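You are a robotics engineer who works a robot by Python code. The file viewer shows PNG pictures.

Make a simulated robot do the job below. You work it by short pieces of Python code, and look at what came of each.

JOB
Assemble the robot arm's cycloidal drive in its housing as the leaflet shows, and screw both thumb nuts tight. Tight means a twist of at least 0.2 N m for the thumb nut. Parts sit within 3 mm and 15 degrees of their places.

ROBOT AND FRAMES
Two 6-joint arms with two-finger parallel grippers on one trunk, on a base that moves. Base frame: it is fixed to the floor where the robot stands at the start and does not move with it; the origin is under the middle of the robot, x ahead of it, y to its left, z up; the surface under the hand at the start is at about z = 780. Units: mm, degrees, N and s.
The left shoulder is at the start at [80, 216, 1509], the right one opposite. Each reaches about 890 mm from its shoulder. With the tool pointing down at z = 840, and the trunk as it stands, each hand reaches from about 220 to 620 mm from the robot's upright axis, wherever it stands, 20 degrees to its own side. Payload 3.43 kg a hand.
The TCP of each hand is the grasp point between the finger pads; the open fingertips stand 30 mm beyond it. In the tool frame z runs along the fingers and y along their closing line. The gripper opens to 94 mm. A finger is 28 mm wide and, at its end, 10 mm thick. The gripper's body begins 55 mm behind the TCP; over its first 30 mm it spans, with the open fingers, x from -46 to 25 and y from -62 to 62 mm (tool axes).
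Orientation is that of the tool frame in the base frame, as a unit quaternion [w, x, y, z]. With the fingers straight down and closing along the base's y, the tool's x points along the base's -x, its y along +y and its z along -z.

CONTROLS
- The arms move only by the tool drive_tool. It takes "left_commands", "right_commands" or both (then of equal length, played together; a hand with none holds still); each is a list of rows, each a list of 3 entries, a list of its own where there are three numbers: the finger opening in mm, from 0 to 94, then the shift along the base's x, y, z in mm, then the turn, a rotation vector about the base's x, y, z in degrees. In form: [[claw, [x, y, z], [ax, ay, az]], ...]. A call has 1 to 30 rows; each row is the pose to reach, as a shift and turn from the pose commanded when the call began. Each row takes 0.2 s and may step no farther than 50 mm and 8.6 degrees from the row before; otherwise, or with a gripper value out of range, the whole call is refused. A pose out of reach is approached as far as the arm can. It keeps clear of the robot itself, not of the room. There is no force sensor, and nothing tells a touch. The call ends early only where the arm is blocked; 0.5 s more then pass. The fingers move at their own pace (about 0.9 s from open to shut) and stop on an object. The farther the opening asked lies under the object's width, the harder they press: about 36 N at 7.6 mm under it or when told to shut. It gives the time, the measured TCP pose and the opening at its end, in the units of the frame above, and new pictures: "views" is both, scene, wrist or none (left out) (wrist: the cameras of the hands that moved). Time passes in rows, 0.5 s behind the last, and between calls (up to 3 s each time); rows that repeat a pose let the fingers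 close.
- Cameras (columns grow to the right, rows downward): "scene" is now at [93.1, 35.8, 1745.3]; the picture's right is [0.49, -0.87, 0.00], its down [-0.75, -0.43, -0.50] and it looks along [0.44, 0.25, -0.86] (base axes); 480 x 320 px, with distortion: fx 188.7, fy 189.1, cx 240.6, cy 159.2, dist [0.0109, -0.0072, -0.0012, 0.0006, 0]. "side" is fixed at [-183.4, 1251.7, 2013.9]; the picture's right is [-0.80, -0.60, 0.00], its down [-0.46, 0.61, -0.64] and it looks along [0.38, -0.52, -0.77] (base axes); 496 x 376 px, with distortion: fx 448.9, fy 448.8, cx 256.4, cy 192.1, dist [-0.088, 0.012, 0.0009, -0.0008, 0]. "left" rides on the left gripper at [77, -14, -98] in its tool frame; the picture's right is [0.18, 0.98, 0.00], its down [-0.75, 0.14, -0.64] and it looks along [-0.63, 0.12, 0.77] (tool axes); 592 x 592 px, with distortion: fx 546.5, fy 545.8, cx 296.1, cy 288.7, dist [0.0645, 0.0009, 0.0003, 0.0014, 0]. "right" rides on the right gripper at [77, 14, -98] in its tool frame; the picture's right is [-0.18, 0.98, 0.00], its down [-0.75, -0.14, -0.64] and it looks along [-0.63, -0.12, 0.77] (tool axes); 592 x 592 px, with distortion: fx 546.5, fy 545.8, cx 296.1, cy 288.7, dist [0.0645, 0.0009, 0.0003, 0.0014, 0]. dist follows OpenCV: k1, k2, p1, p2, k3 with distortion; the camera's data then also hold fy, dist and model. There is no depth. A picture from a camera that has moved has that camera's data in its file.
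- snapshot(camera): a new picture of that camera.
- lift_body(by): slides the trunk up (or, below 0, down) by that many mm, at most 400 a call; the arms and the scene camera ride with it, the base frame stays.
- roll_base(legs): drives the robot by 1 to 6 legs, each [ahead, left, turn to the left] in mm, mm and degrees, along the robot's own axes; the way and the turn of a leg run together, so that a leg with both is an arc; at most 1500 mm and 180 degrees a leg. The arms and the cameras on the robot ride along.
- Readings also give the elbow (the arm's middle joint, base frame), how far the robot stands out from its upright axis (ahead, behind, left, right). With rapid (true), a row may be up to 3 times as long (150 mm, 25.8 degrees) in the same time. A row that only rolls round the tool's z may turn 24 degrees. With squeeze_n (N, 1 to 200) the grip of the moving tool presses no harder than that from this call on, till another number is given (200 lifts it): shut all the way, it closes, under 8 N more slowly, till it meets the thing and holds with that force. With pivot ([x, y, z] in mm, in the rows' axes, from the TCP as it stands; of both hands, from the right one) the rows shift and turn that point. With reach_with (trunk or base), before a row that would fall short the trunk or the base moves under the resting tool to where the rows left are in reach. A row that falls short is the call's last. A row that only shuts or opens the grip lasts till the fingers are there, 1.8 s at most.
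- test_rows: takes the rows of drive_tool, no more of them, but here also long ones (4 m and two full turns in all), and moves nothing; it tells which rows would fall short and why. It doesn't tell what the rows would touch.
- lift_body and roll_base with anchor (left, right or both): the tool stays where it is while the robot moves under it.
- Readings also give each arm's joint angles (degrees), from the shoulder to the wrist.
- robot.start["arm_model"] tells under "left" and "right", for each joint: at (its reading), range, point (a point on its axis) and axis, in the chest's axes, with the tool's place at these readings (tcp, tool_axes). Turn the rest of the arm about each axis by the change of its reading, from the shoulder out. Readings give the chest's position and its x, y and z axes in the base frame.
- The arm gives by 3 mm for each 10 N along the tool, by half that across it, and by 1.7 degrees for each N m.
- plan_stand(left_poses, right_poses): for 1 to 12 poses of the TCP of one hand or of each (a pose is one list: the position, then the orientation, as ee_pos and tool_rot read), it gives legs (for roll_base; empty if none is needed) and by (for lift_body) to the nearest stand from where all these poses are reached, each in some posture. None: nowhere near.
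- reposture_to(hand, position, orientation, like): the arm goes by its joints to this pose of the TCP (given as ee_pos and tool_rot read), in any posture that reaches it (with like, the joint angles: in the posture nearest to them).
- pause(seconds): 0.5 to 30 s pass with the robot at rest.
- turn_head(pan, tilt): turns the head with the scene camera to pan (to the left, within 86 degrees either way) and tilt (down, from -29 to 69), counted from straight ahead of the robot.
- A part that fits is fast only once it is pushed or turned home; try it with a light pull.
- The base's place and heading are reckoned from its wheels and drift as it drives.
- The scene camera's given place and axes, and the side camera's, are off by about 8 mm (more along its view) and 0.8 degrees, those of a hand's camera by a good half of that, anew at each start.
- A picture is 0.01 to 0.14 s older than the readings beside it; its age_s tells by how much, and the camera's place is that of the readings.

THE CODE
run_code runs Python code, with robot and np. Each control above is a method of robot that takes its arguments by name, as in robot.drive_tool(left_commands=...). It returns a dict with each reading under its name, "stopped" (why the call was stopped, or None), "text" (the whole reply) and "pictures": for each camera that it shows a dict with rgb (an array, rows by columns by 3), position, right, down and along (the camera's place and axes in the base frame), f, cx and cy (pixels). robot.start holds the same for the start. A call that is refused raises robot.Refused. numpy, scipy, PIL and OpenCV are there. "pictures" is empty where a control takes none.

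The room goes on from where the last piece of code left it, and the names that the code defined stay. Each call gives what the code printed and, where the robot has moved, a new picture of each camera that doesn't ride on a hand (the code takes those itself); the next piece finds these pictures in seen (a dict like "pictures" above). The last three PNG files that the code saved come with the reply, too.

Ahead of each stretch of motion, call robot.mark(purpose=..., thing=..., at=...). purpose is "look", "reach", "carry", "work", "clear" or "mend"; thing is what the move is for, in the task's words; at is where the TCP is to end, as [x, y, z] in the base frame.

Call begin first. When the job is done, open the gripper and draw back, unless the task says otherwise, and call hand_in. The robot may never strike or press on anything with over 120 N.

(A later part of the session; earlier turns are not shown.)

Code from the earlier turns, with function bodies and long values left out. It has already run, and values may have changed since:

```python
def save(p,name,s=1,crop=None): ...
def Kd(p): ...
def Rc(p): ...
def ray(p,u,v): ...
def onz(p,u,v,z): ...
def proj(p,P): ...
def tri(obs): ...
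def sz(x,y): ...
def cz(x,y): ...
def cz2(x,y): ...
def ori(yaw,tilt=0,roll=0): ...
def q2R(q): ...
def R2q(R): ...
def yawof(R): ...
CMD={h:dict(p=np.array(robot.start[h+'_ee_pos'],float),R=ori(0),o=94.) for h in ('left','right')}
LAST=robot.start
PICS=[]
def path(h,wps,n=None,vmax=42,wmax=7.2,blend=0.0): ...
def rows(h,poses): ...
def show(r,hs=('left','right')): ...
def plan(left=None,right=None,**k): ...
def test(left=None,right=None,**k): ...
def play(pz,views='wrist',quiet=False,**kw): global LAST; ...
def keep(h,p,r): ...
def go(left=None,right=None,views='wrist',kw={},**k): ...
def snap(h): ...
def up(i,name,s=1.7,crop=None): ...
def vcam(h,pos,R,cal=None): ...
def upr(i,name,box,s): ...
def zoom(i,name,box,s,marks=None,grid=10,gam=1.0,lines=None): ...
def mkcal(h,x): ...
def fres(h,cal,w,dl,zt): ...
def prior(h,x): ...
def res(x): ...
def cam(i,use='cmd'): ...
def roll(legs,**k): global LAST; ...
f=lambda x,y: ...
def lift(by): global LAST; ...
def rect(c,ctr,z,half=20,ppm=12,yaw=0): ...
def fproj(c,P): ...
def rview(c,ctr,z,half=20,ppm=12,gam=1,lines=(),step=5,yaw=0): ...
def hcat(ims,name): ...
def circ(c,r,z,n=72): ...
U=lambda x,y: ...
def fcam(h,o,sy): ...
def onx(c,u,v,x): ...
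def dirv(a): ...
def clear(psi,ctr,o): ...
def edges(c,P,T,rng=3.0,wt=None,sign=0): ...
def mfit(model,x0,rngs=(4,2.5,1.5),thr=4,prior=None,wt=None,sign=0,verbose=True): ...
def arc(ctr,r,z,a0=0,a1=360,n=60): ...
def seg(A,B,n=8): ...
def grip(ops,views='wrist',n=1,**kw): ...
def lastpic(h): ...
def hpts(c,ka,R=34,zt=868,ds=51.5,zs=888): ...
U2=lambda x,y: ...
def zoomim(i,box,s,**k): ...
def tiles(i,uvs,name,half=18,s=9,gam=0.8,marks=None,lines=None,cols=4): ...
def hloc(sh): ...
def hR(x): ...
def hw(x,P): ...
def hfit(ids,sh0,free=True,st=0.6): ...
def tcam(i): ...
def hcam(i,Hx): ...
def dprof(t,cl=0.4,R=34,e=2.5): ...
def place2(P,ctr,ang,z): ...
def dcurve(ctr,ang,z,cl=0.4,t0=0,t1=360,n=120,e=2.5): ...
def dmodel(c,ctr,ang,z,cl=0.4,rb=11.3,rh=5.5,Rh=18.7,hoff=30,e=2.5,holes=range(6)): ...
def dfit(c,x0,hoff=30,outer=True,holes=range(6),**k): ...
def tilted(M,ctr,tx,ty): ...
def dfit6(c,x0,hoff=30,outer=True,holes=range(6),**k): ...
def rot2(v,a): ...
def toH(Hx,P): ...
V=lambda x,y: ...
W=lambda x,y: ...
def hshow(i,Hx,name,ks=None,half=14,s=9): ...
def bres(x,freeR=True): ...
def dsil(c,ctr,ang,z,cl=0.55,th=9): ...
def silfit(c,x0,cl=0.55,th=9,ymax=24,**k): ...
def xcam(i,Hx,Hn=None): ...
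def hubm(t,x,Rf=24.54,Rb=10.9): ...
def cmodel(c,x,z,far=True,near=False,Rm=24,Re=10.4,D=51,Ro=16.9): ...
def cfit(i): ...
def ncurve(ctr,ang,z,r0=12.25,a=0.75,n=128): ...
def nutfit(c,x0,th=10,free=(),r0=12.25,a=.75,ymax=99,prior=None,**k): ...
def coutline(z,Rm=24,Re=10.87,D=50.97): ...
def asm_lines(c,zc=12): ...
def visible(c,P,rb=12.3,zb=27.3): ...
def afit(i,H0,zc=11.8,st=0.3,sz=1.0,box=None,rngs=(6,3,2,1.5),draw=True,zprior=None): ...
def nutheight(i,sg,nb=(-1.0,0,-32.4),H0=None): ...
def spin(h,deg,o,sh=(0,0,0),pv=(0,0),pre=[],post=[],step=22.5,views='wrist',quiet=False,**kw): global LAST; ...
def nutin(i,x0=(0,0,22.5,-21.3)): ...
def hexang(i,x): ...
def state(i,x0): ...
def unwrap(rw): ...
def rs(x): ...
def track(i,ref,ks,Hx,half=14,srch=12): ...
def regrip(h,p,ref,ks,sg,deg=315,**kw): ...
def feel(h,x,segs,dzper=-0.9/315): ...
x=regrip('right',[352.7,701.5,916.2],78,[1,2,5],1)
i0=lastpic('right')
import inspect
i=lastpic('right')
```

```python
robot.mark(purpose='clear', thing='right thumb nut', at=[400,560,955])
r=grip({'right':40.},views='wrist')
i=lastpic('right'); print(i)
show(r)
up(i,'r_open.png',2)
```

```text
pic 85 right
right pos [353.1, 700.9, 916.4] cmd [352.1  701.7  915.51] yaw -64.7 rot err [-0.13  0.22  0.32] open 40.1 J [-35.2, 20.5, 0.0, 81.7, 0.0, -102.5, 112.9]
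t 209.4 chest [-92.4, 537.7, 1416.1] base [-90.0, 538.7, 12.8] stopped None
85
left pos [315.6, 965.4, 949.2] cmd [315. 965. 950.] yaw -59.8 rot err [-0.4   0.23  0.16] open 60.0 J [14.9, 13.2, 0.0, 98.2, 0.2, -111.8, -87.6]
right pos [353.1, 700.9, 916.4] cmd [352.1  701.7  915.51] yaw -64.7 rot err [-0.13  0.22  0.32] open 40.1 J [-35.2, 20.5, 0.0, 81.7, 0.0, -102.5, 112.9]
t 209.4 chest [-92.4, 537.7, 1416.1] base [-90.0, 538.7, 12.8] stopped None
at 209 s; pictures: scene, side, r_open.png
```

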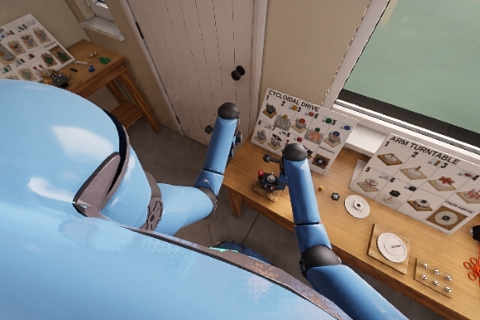

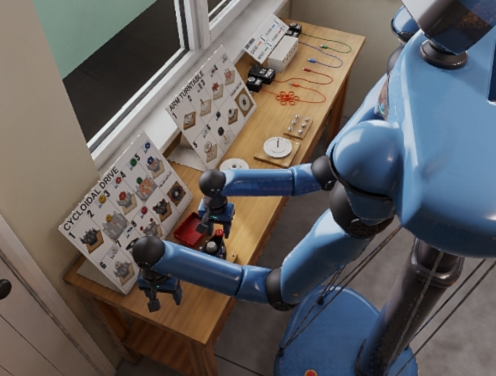

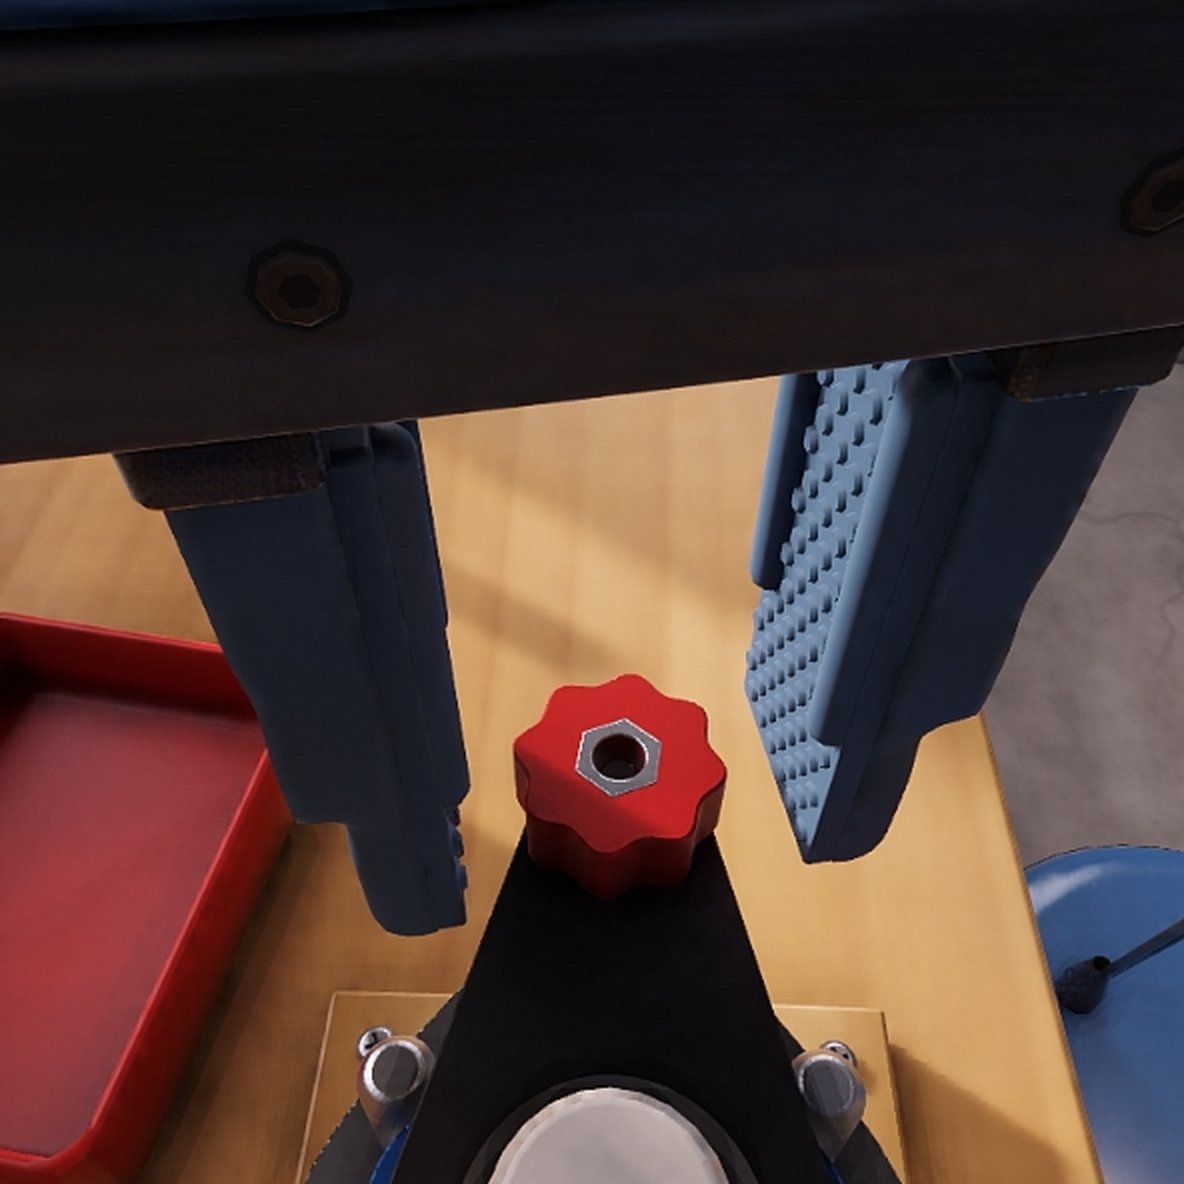

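```python
c=CMD['right']
way=[(np.array([352.1,701.7,948.]),c['R'],44.),(np.array([365.,560.,955.]),ori(-45),60.)]
print(test(right=way))
```

```text
7 rows: every row is in reach
None
at 209 s; pictures: scene, side
```

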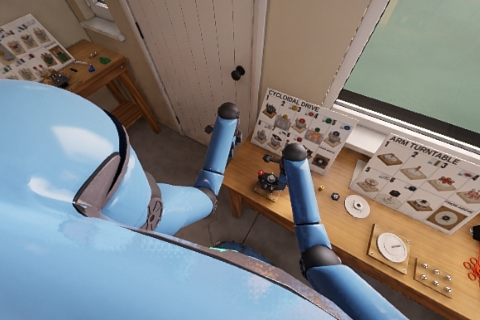

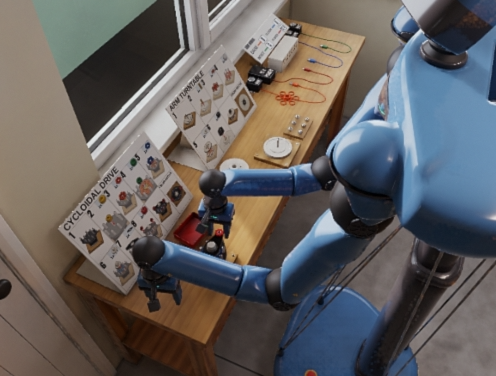

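```python
robot.mark(purpose='clear', thing='right thumb nut', at=[365,560,955])
r=go(right=[(np.array([352.1,701.7,952.]),CMD['right']['R'],60.)])
i=lastpic('right'); up(i,'r_up.png',2)
```

```text
pic 86 right
right pos [353.0, 702.7, 952.6] cmd [352.1 701.7 952. ] yaw -64.9 rot err [-0.29  0.18  0.07] open 60.0 J [-35.3, 21.3, 0.0, 87.1, 0.0, -108.5, 113.1]
t 210.4 chest [-92.2, 537.6, 1416.1] base [-90.0, 538.7, 12.8] stopped None
at 210 s; pictures: scene, side, r_up.png
```

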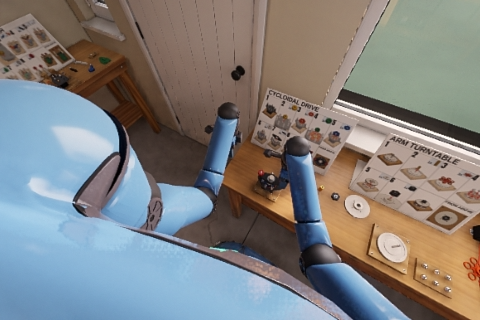

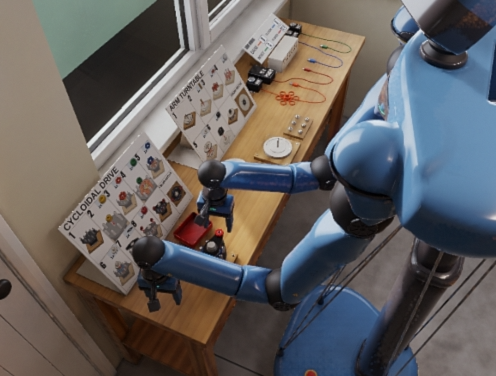

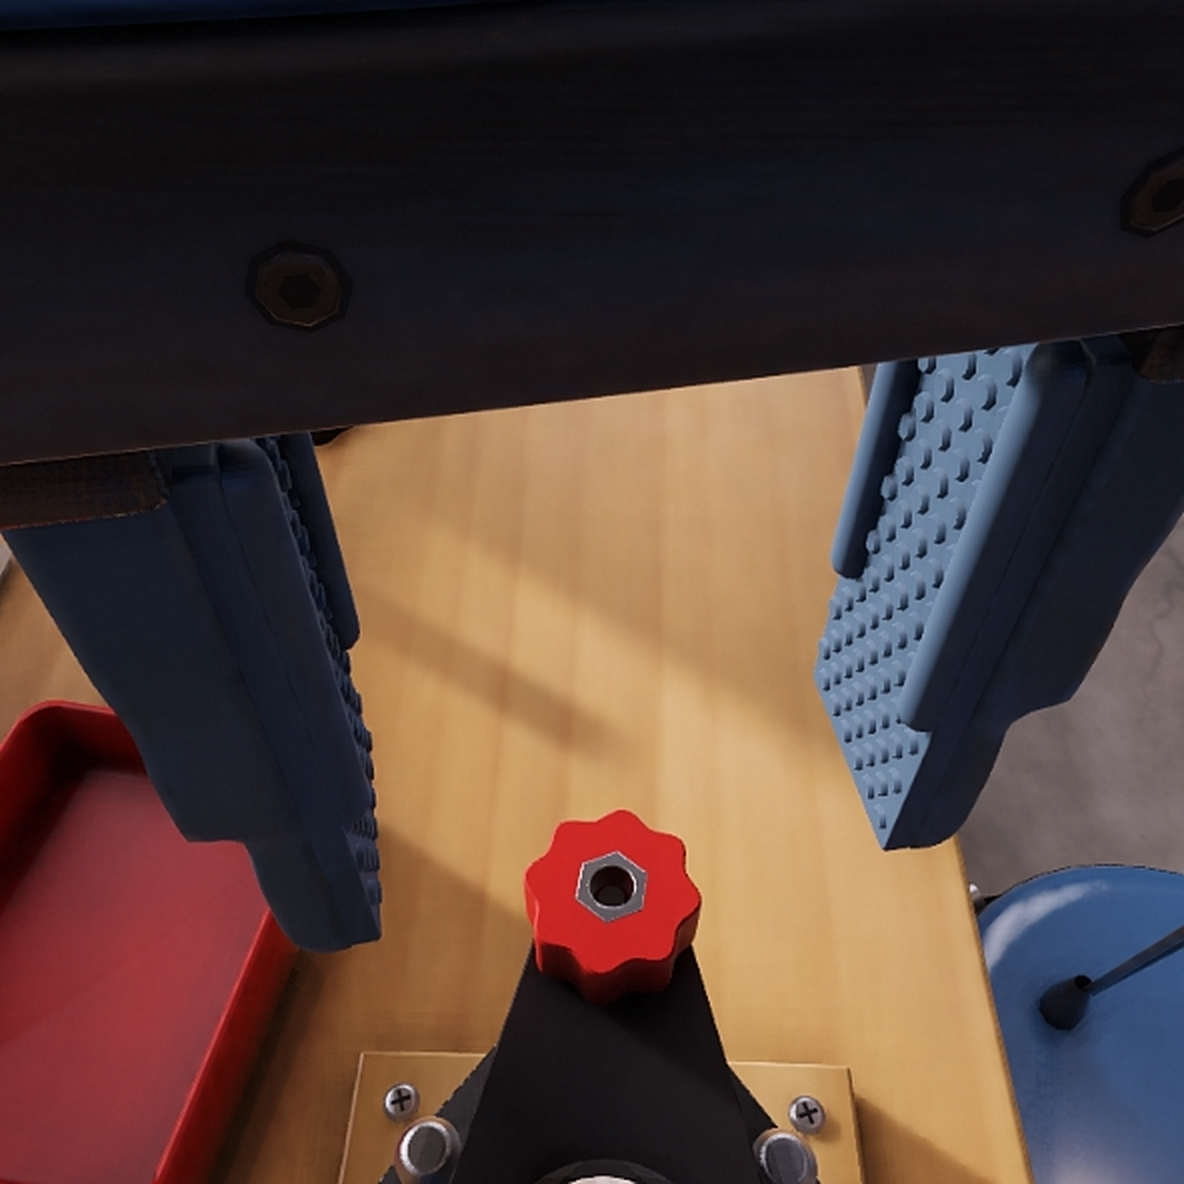

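```python
r=go(right=[(np.array([365.,550.,955.]),CMD['right']['R'],60.)],views=None)
snap('left'); i=lastpic('left'); up(i,'l_final.png',2)
sc=robot.snapshot(camera='scene')['pictures']['scene']; sd=robot.snapshot(camera='side')['pictures']['side']
from PIL import Image
a=Image.fromarray(sc['rgb']).crop((215,85,480,320)).resize((1060,940),Image.LANCZOS); a.save('sc_final.png')
b=Image.fromarray(sd['rgb']).crop((50,10,380,340)).resize((1155,1155),Image.LANCZOS); b.save('sd_final.png')
```

```text
right pos [366.4, 551.9, 955.9] cmd [365. 550. 955.] yaw -64.9 rot err [-0.29  0.18  0.07] open 60.0 J [-18.8, 8.0, 0.0, 106.4, 0.0, -114.5, 96.5]
t 212.0 chest [-92.3, 538.0, 1416.1] base [-90.0, 538.7, 12.8] stopped None
pic 87 left
at 212 s; pictures: scene, side, l_final.png, sc_final.png, sd_final.png
```

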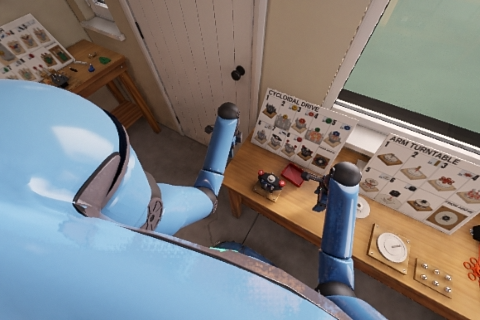

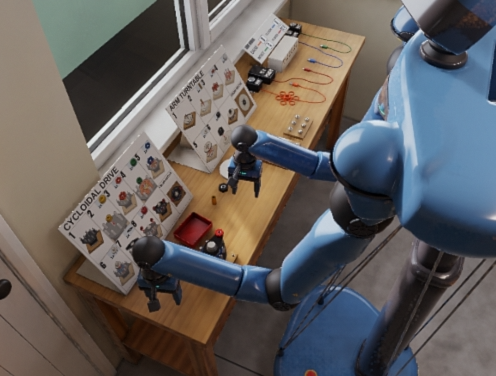

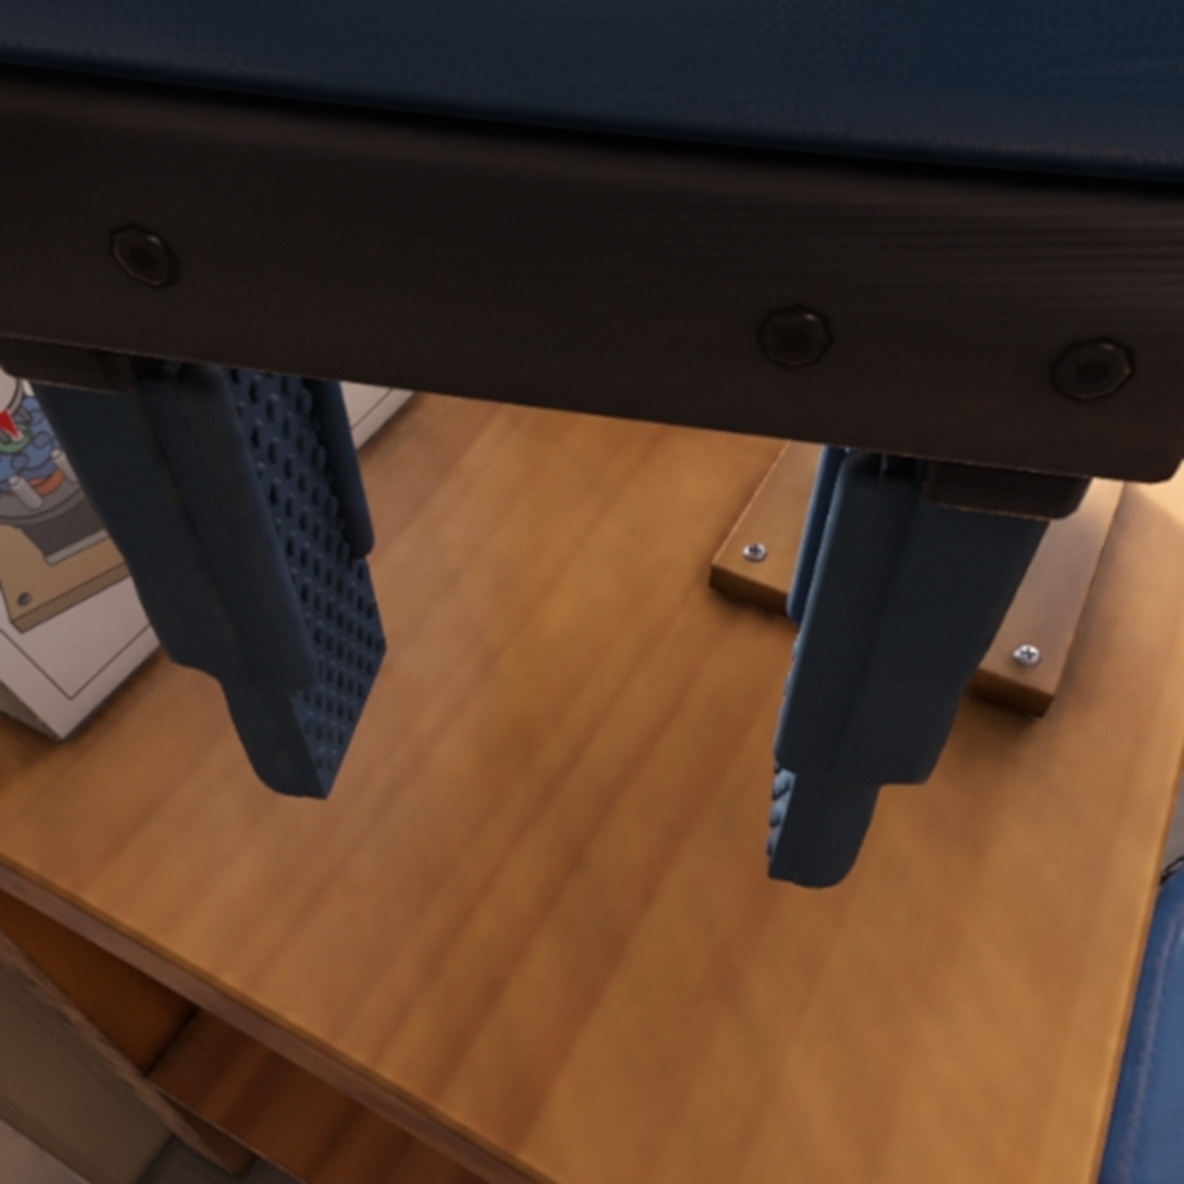

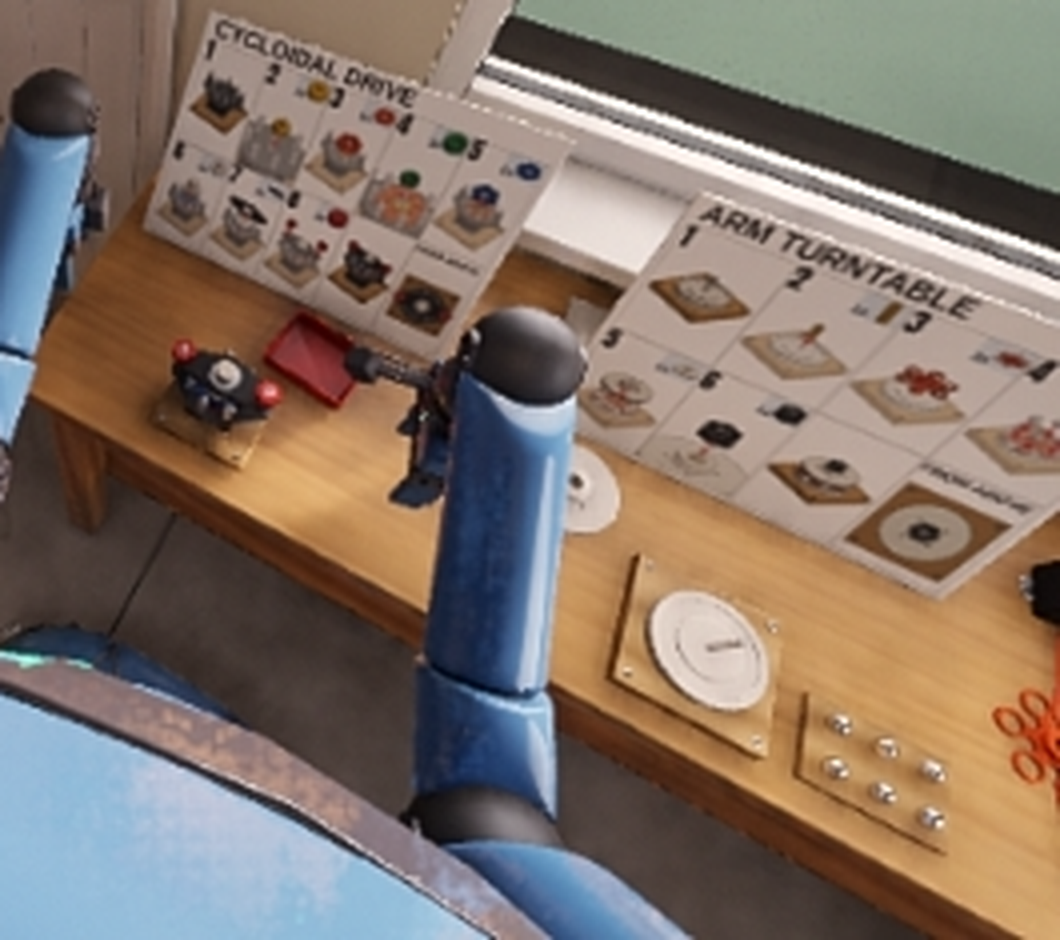

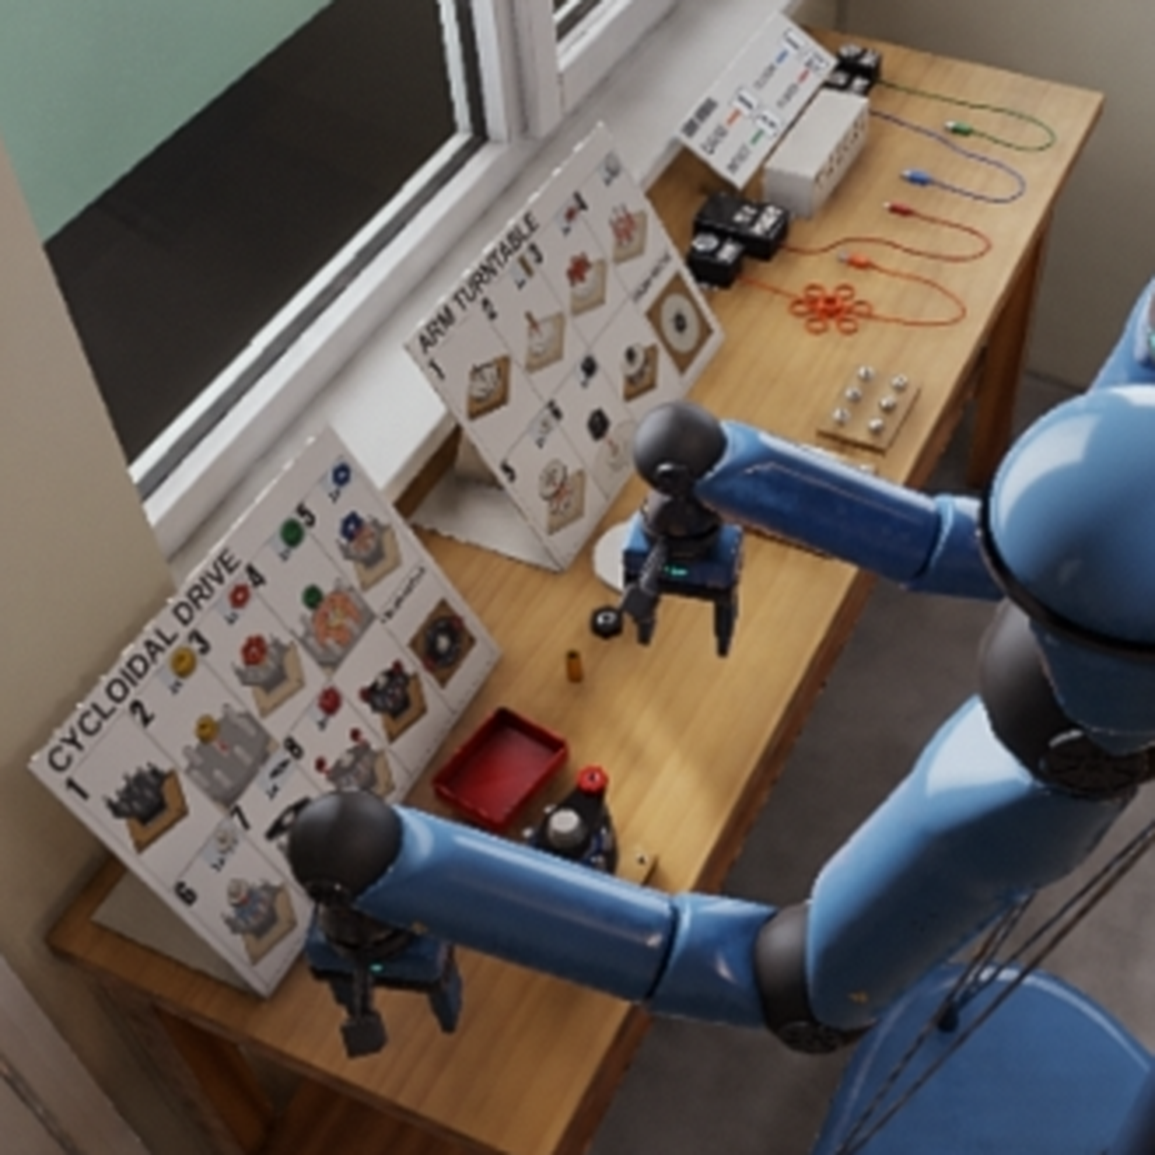

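```python
s0=robot.start['pictures']['side']['rgb']
box=(120,10,380,300)
A=Image.fromarray(s0).crop(box).resize((780,870),Image.LANCZOS);B=Image.fromarray(sd['rgb']).crop(box).resize((780,870),Image.LANCZOS)
W=Image.new('RGB',(1560,870));W.paste(A,(0,0));W.paste(B,(780,0));W.save('cmp.png')
```

```text
at 212 s; pictures: cmp.png
```

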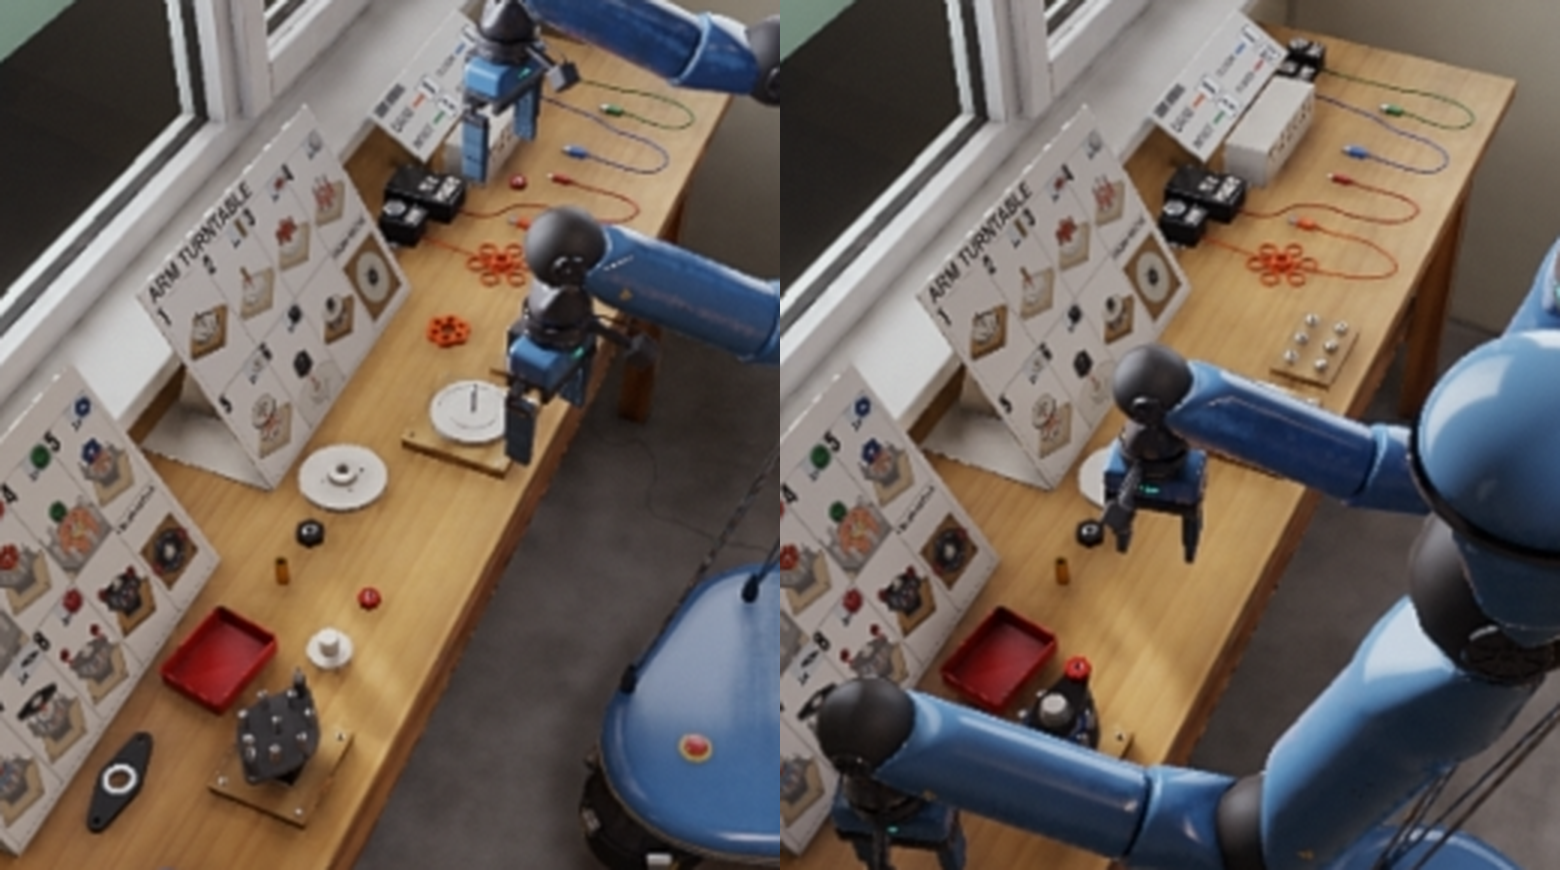

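Request:
hand_in()

```text
Handed in.
```

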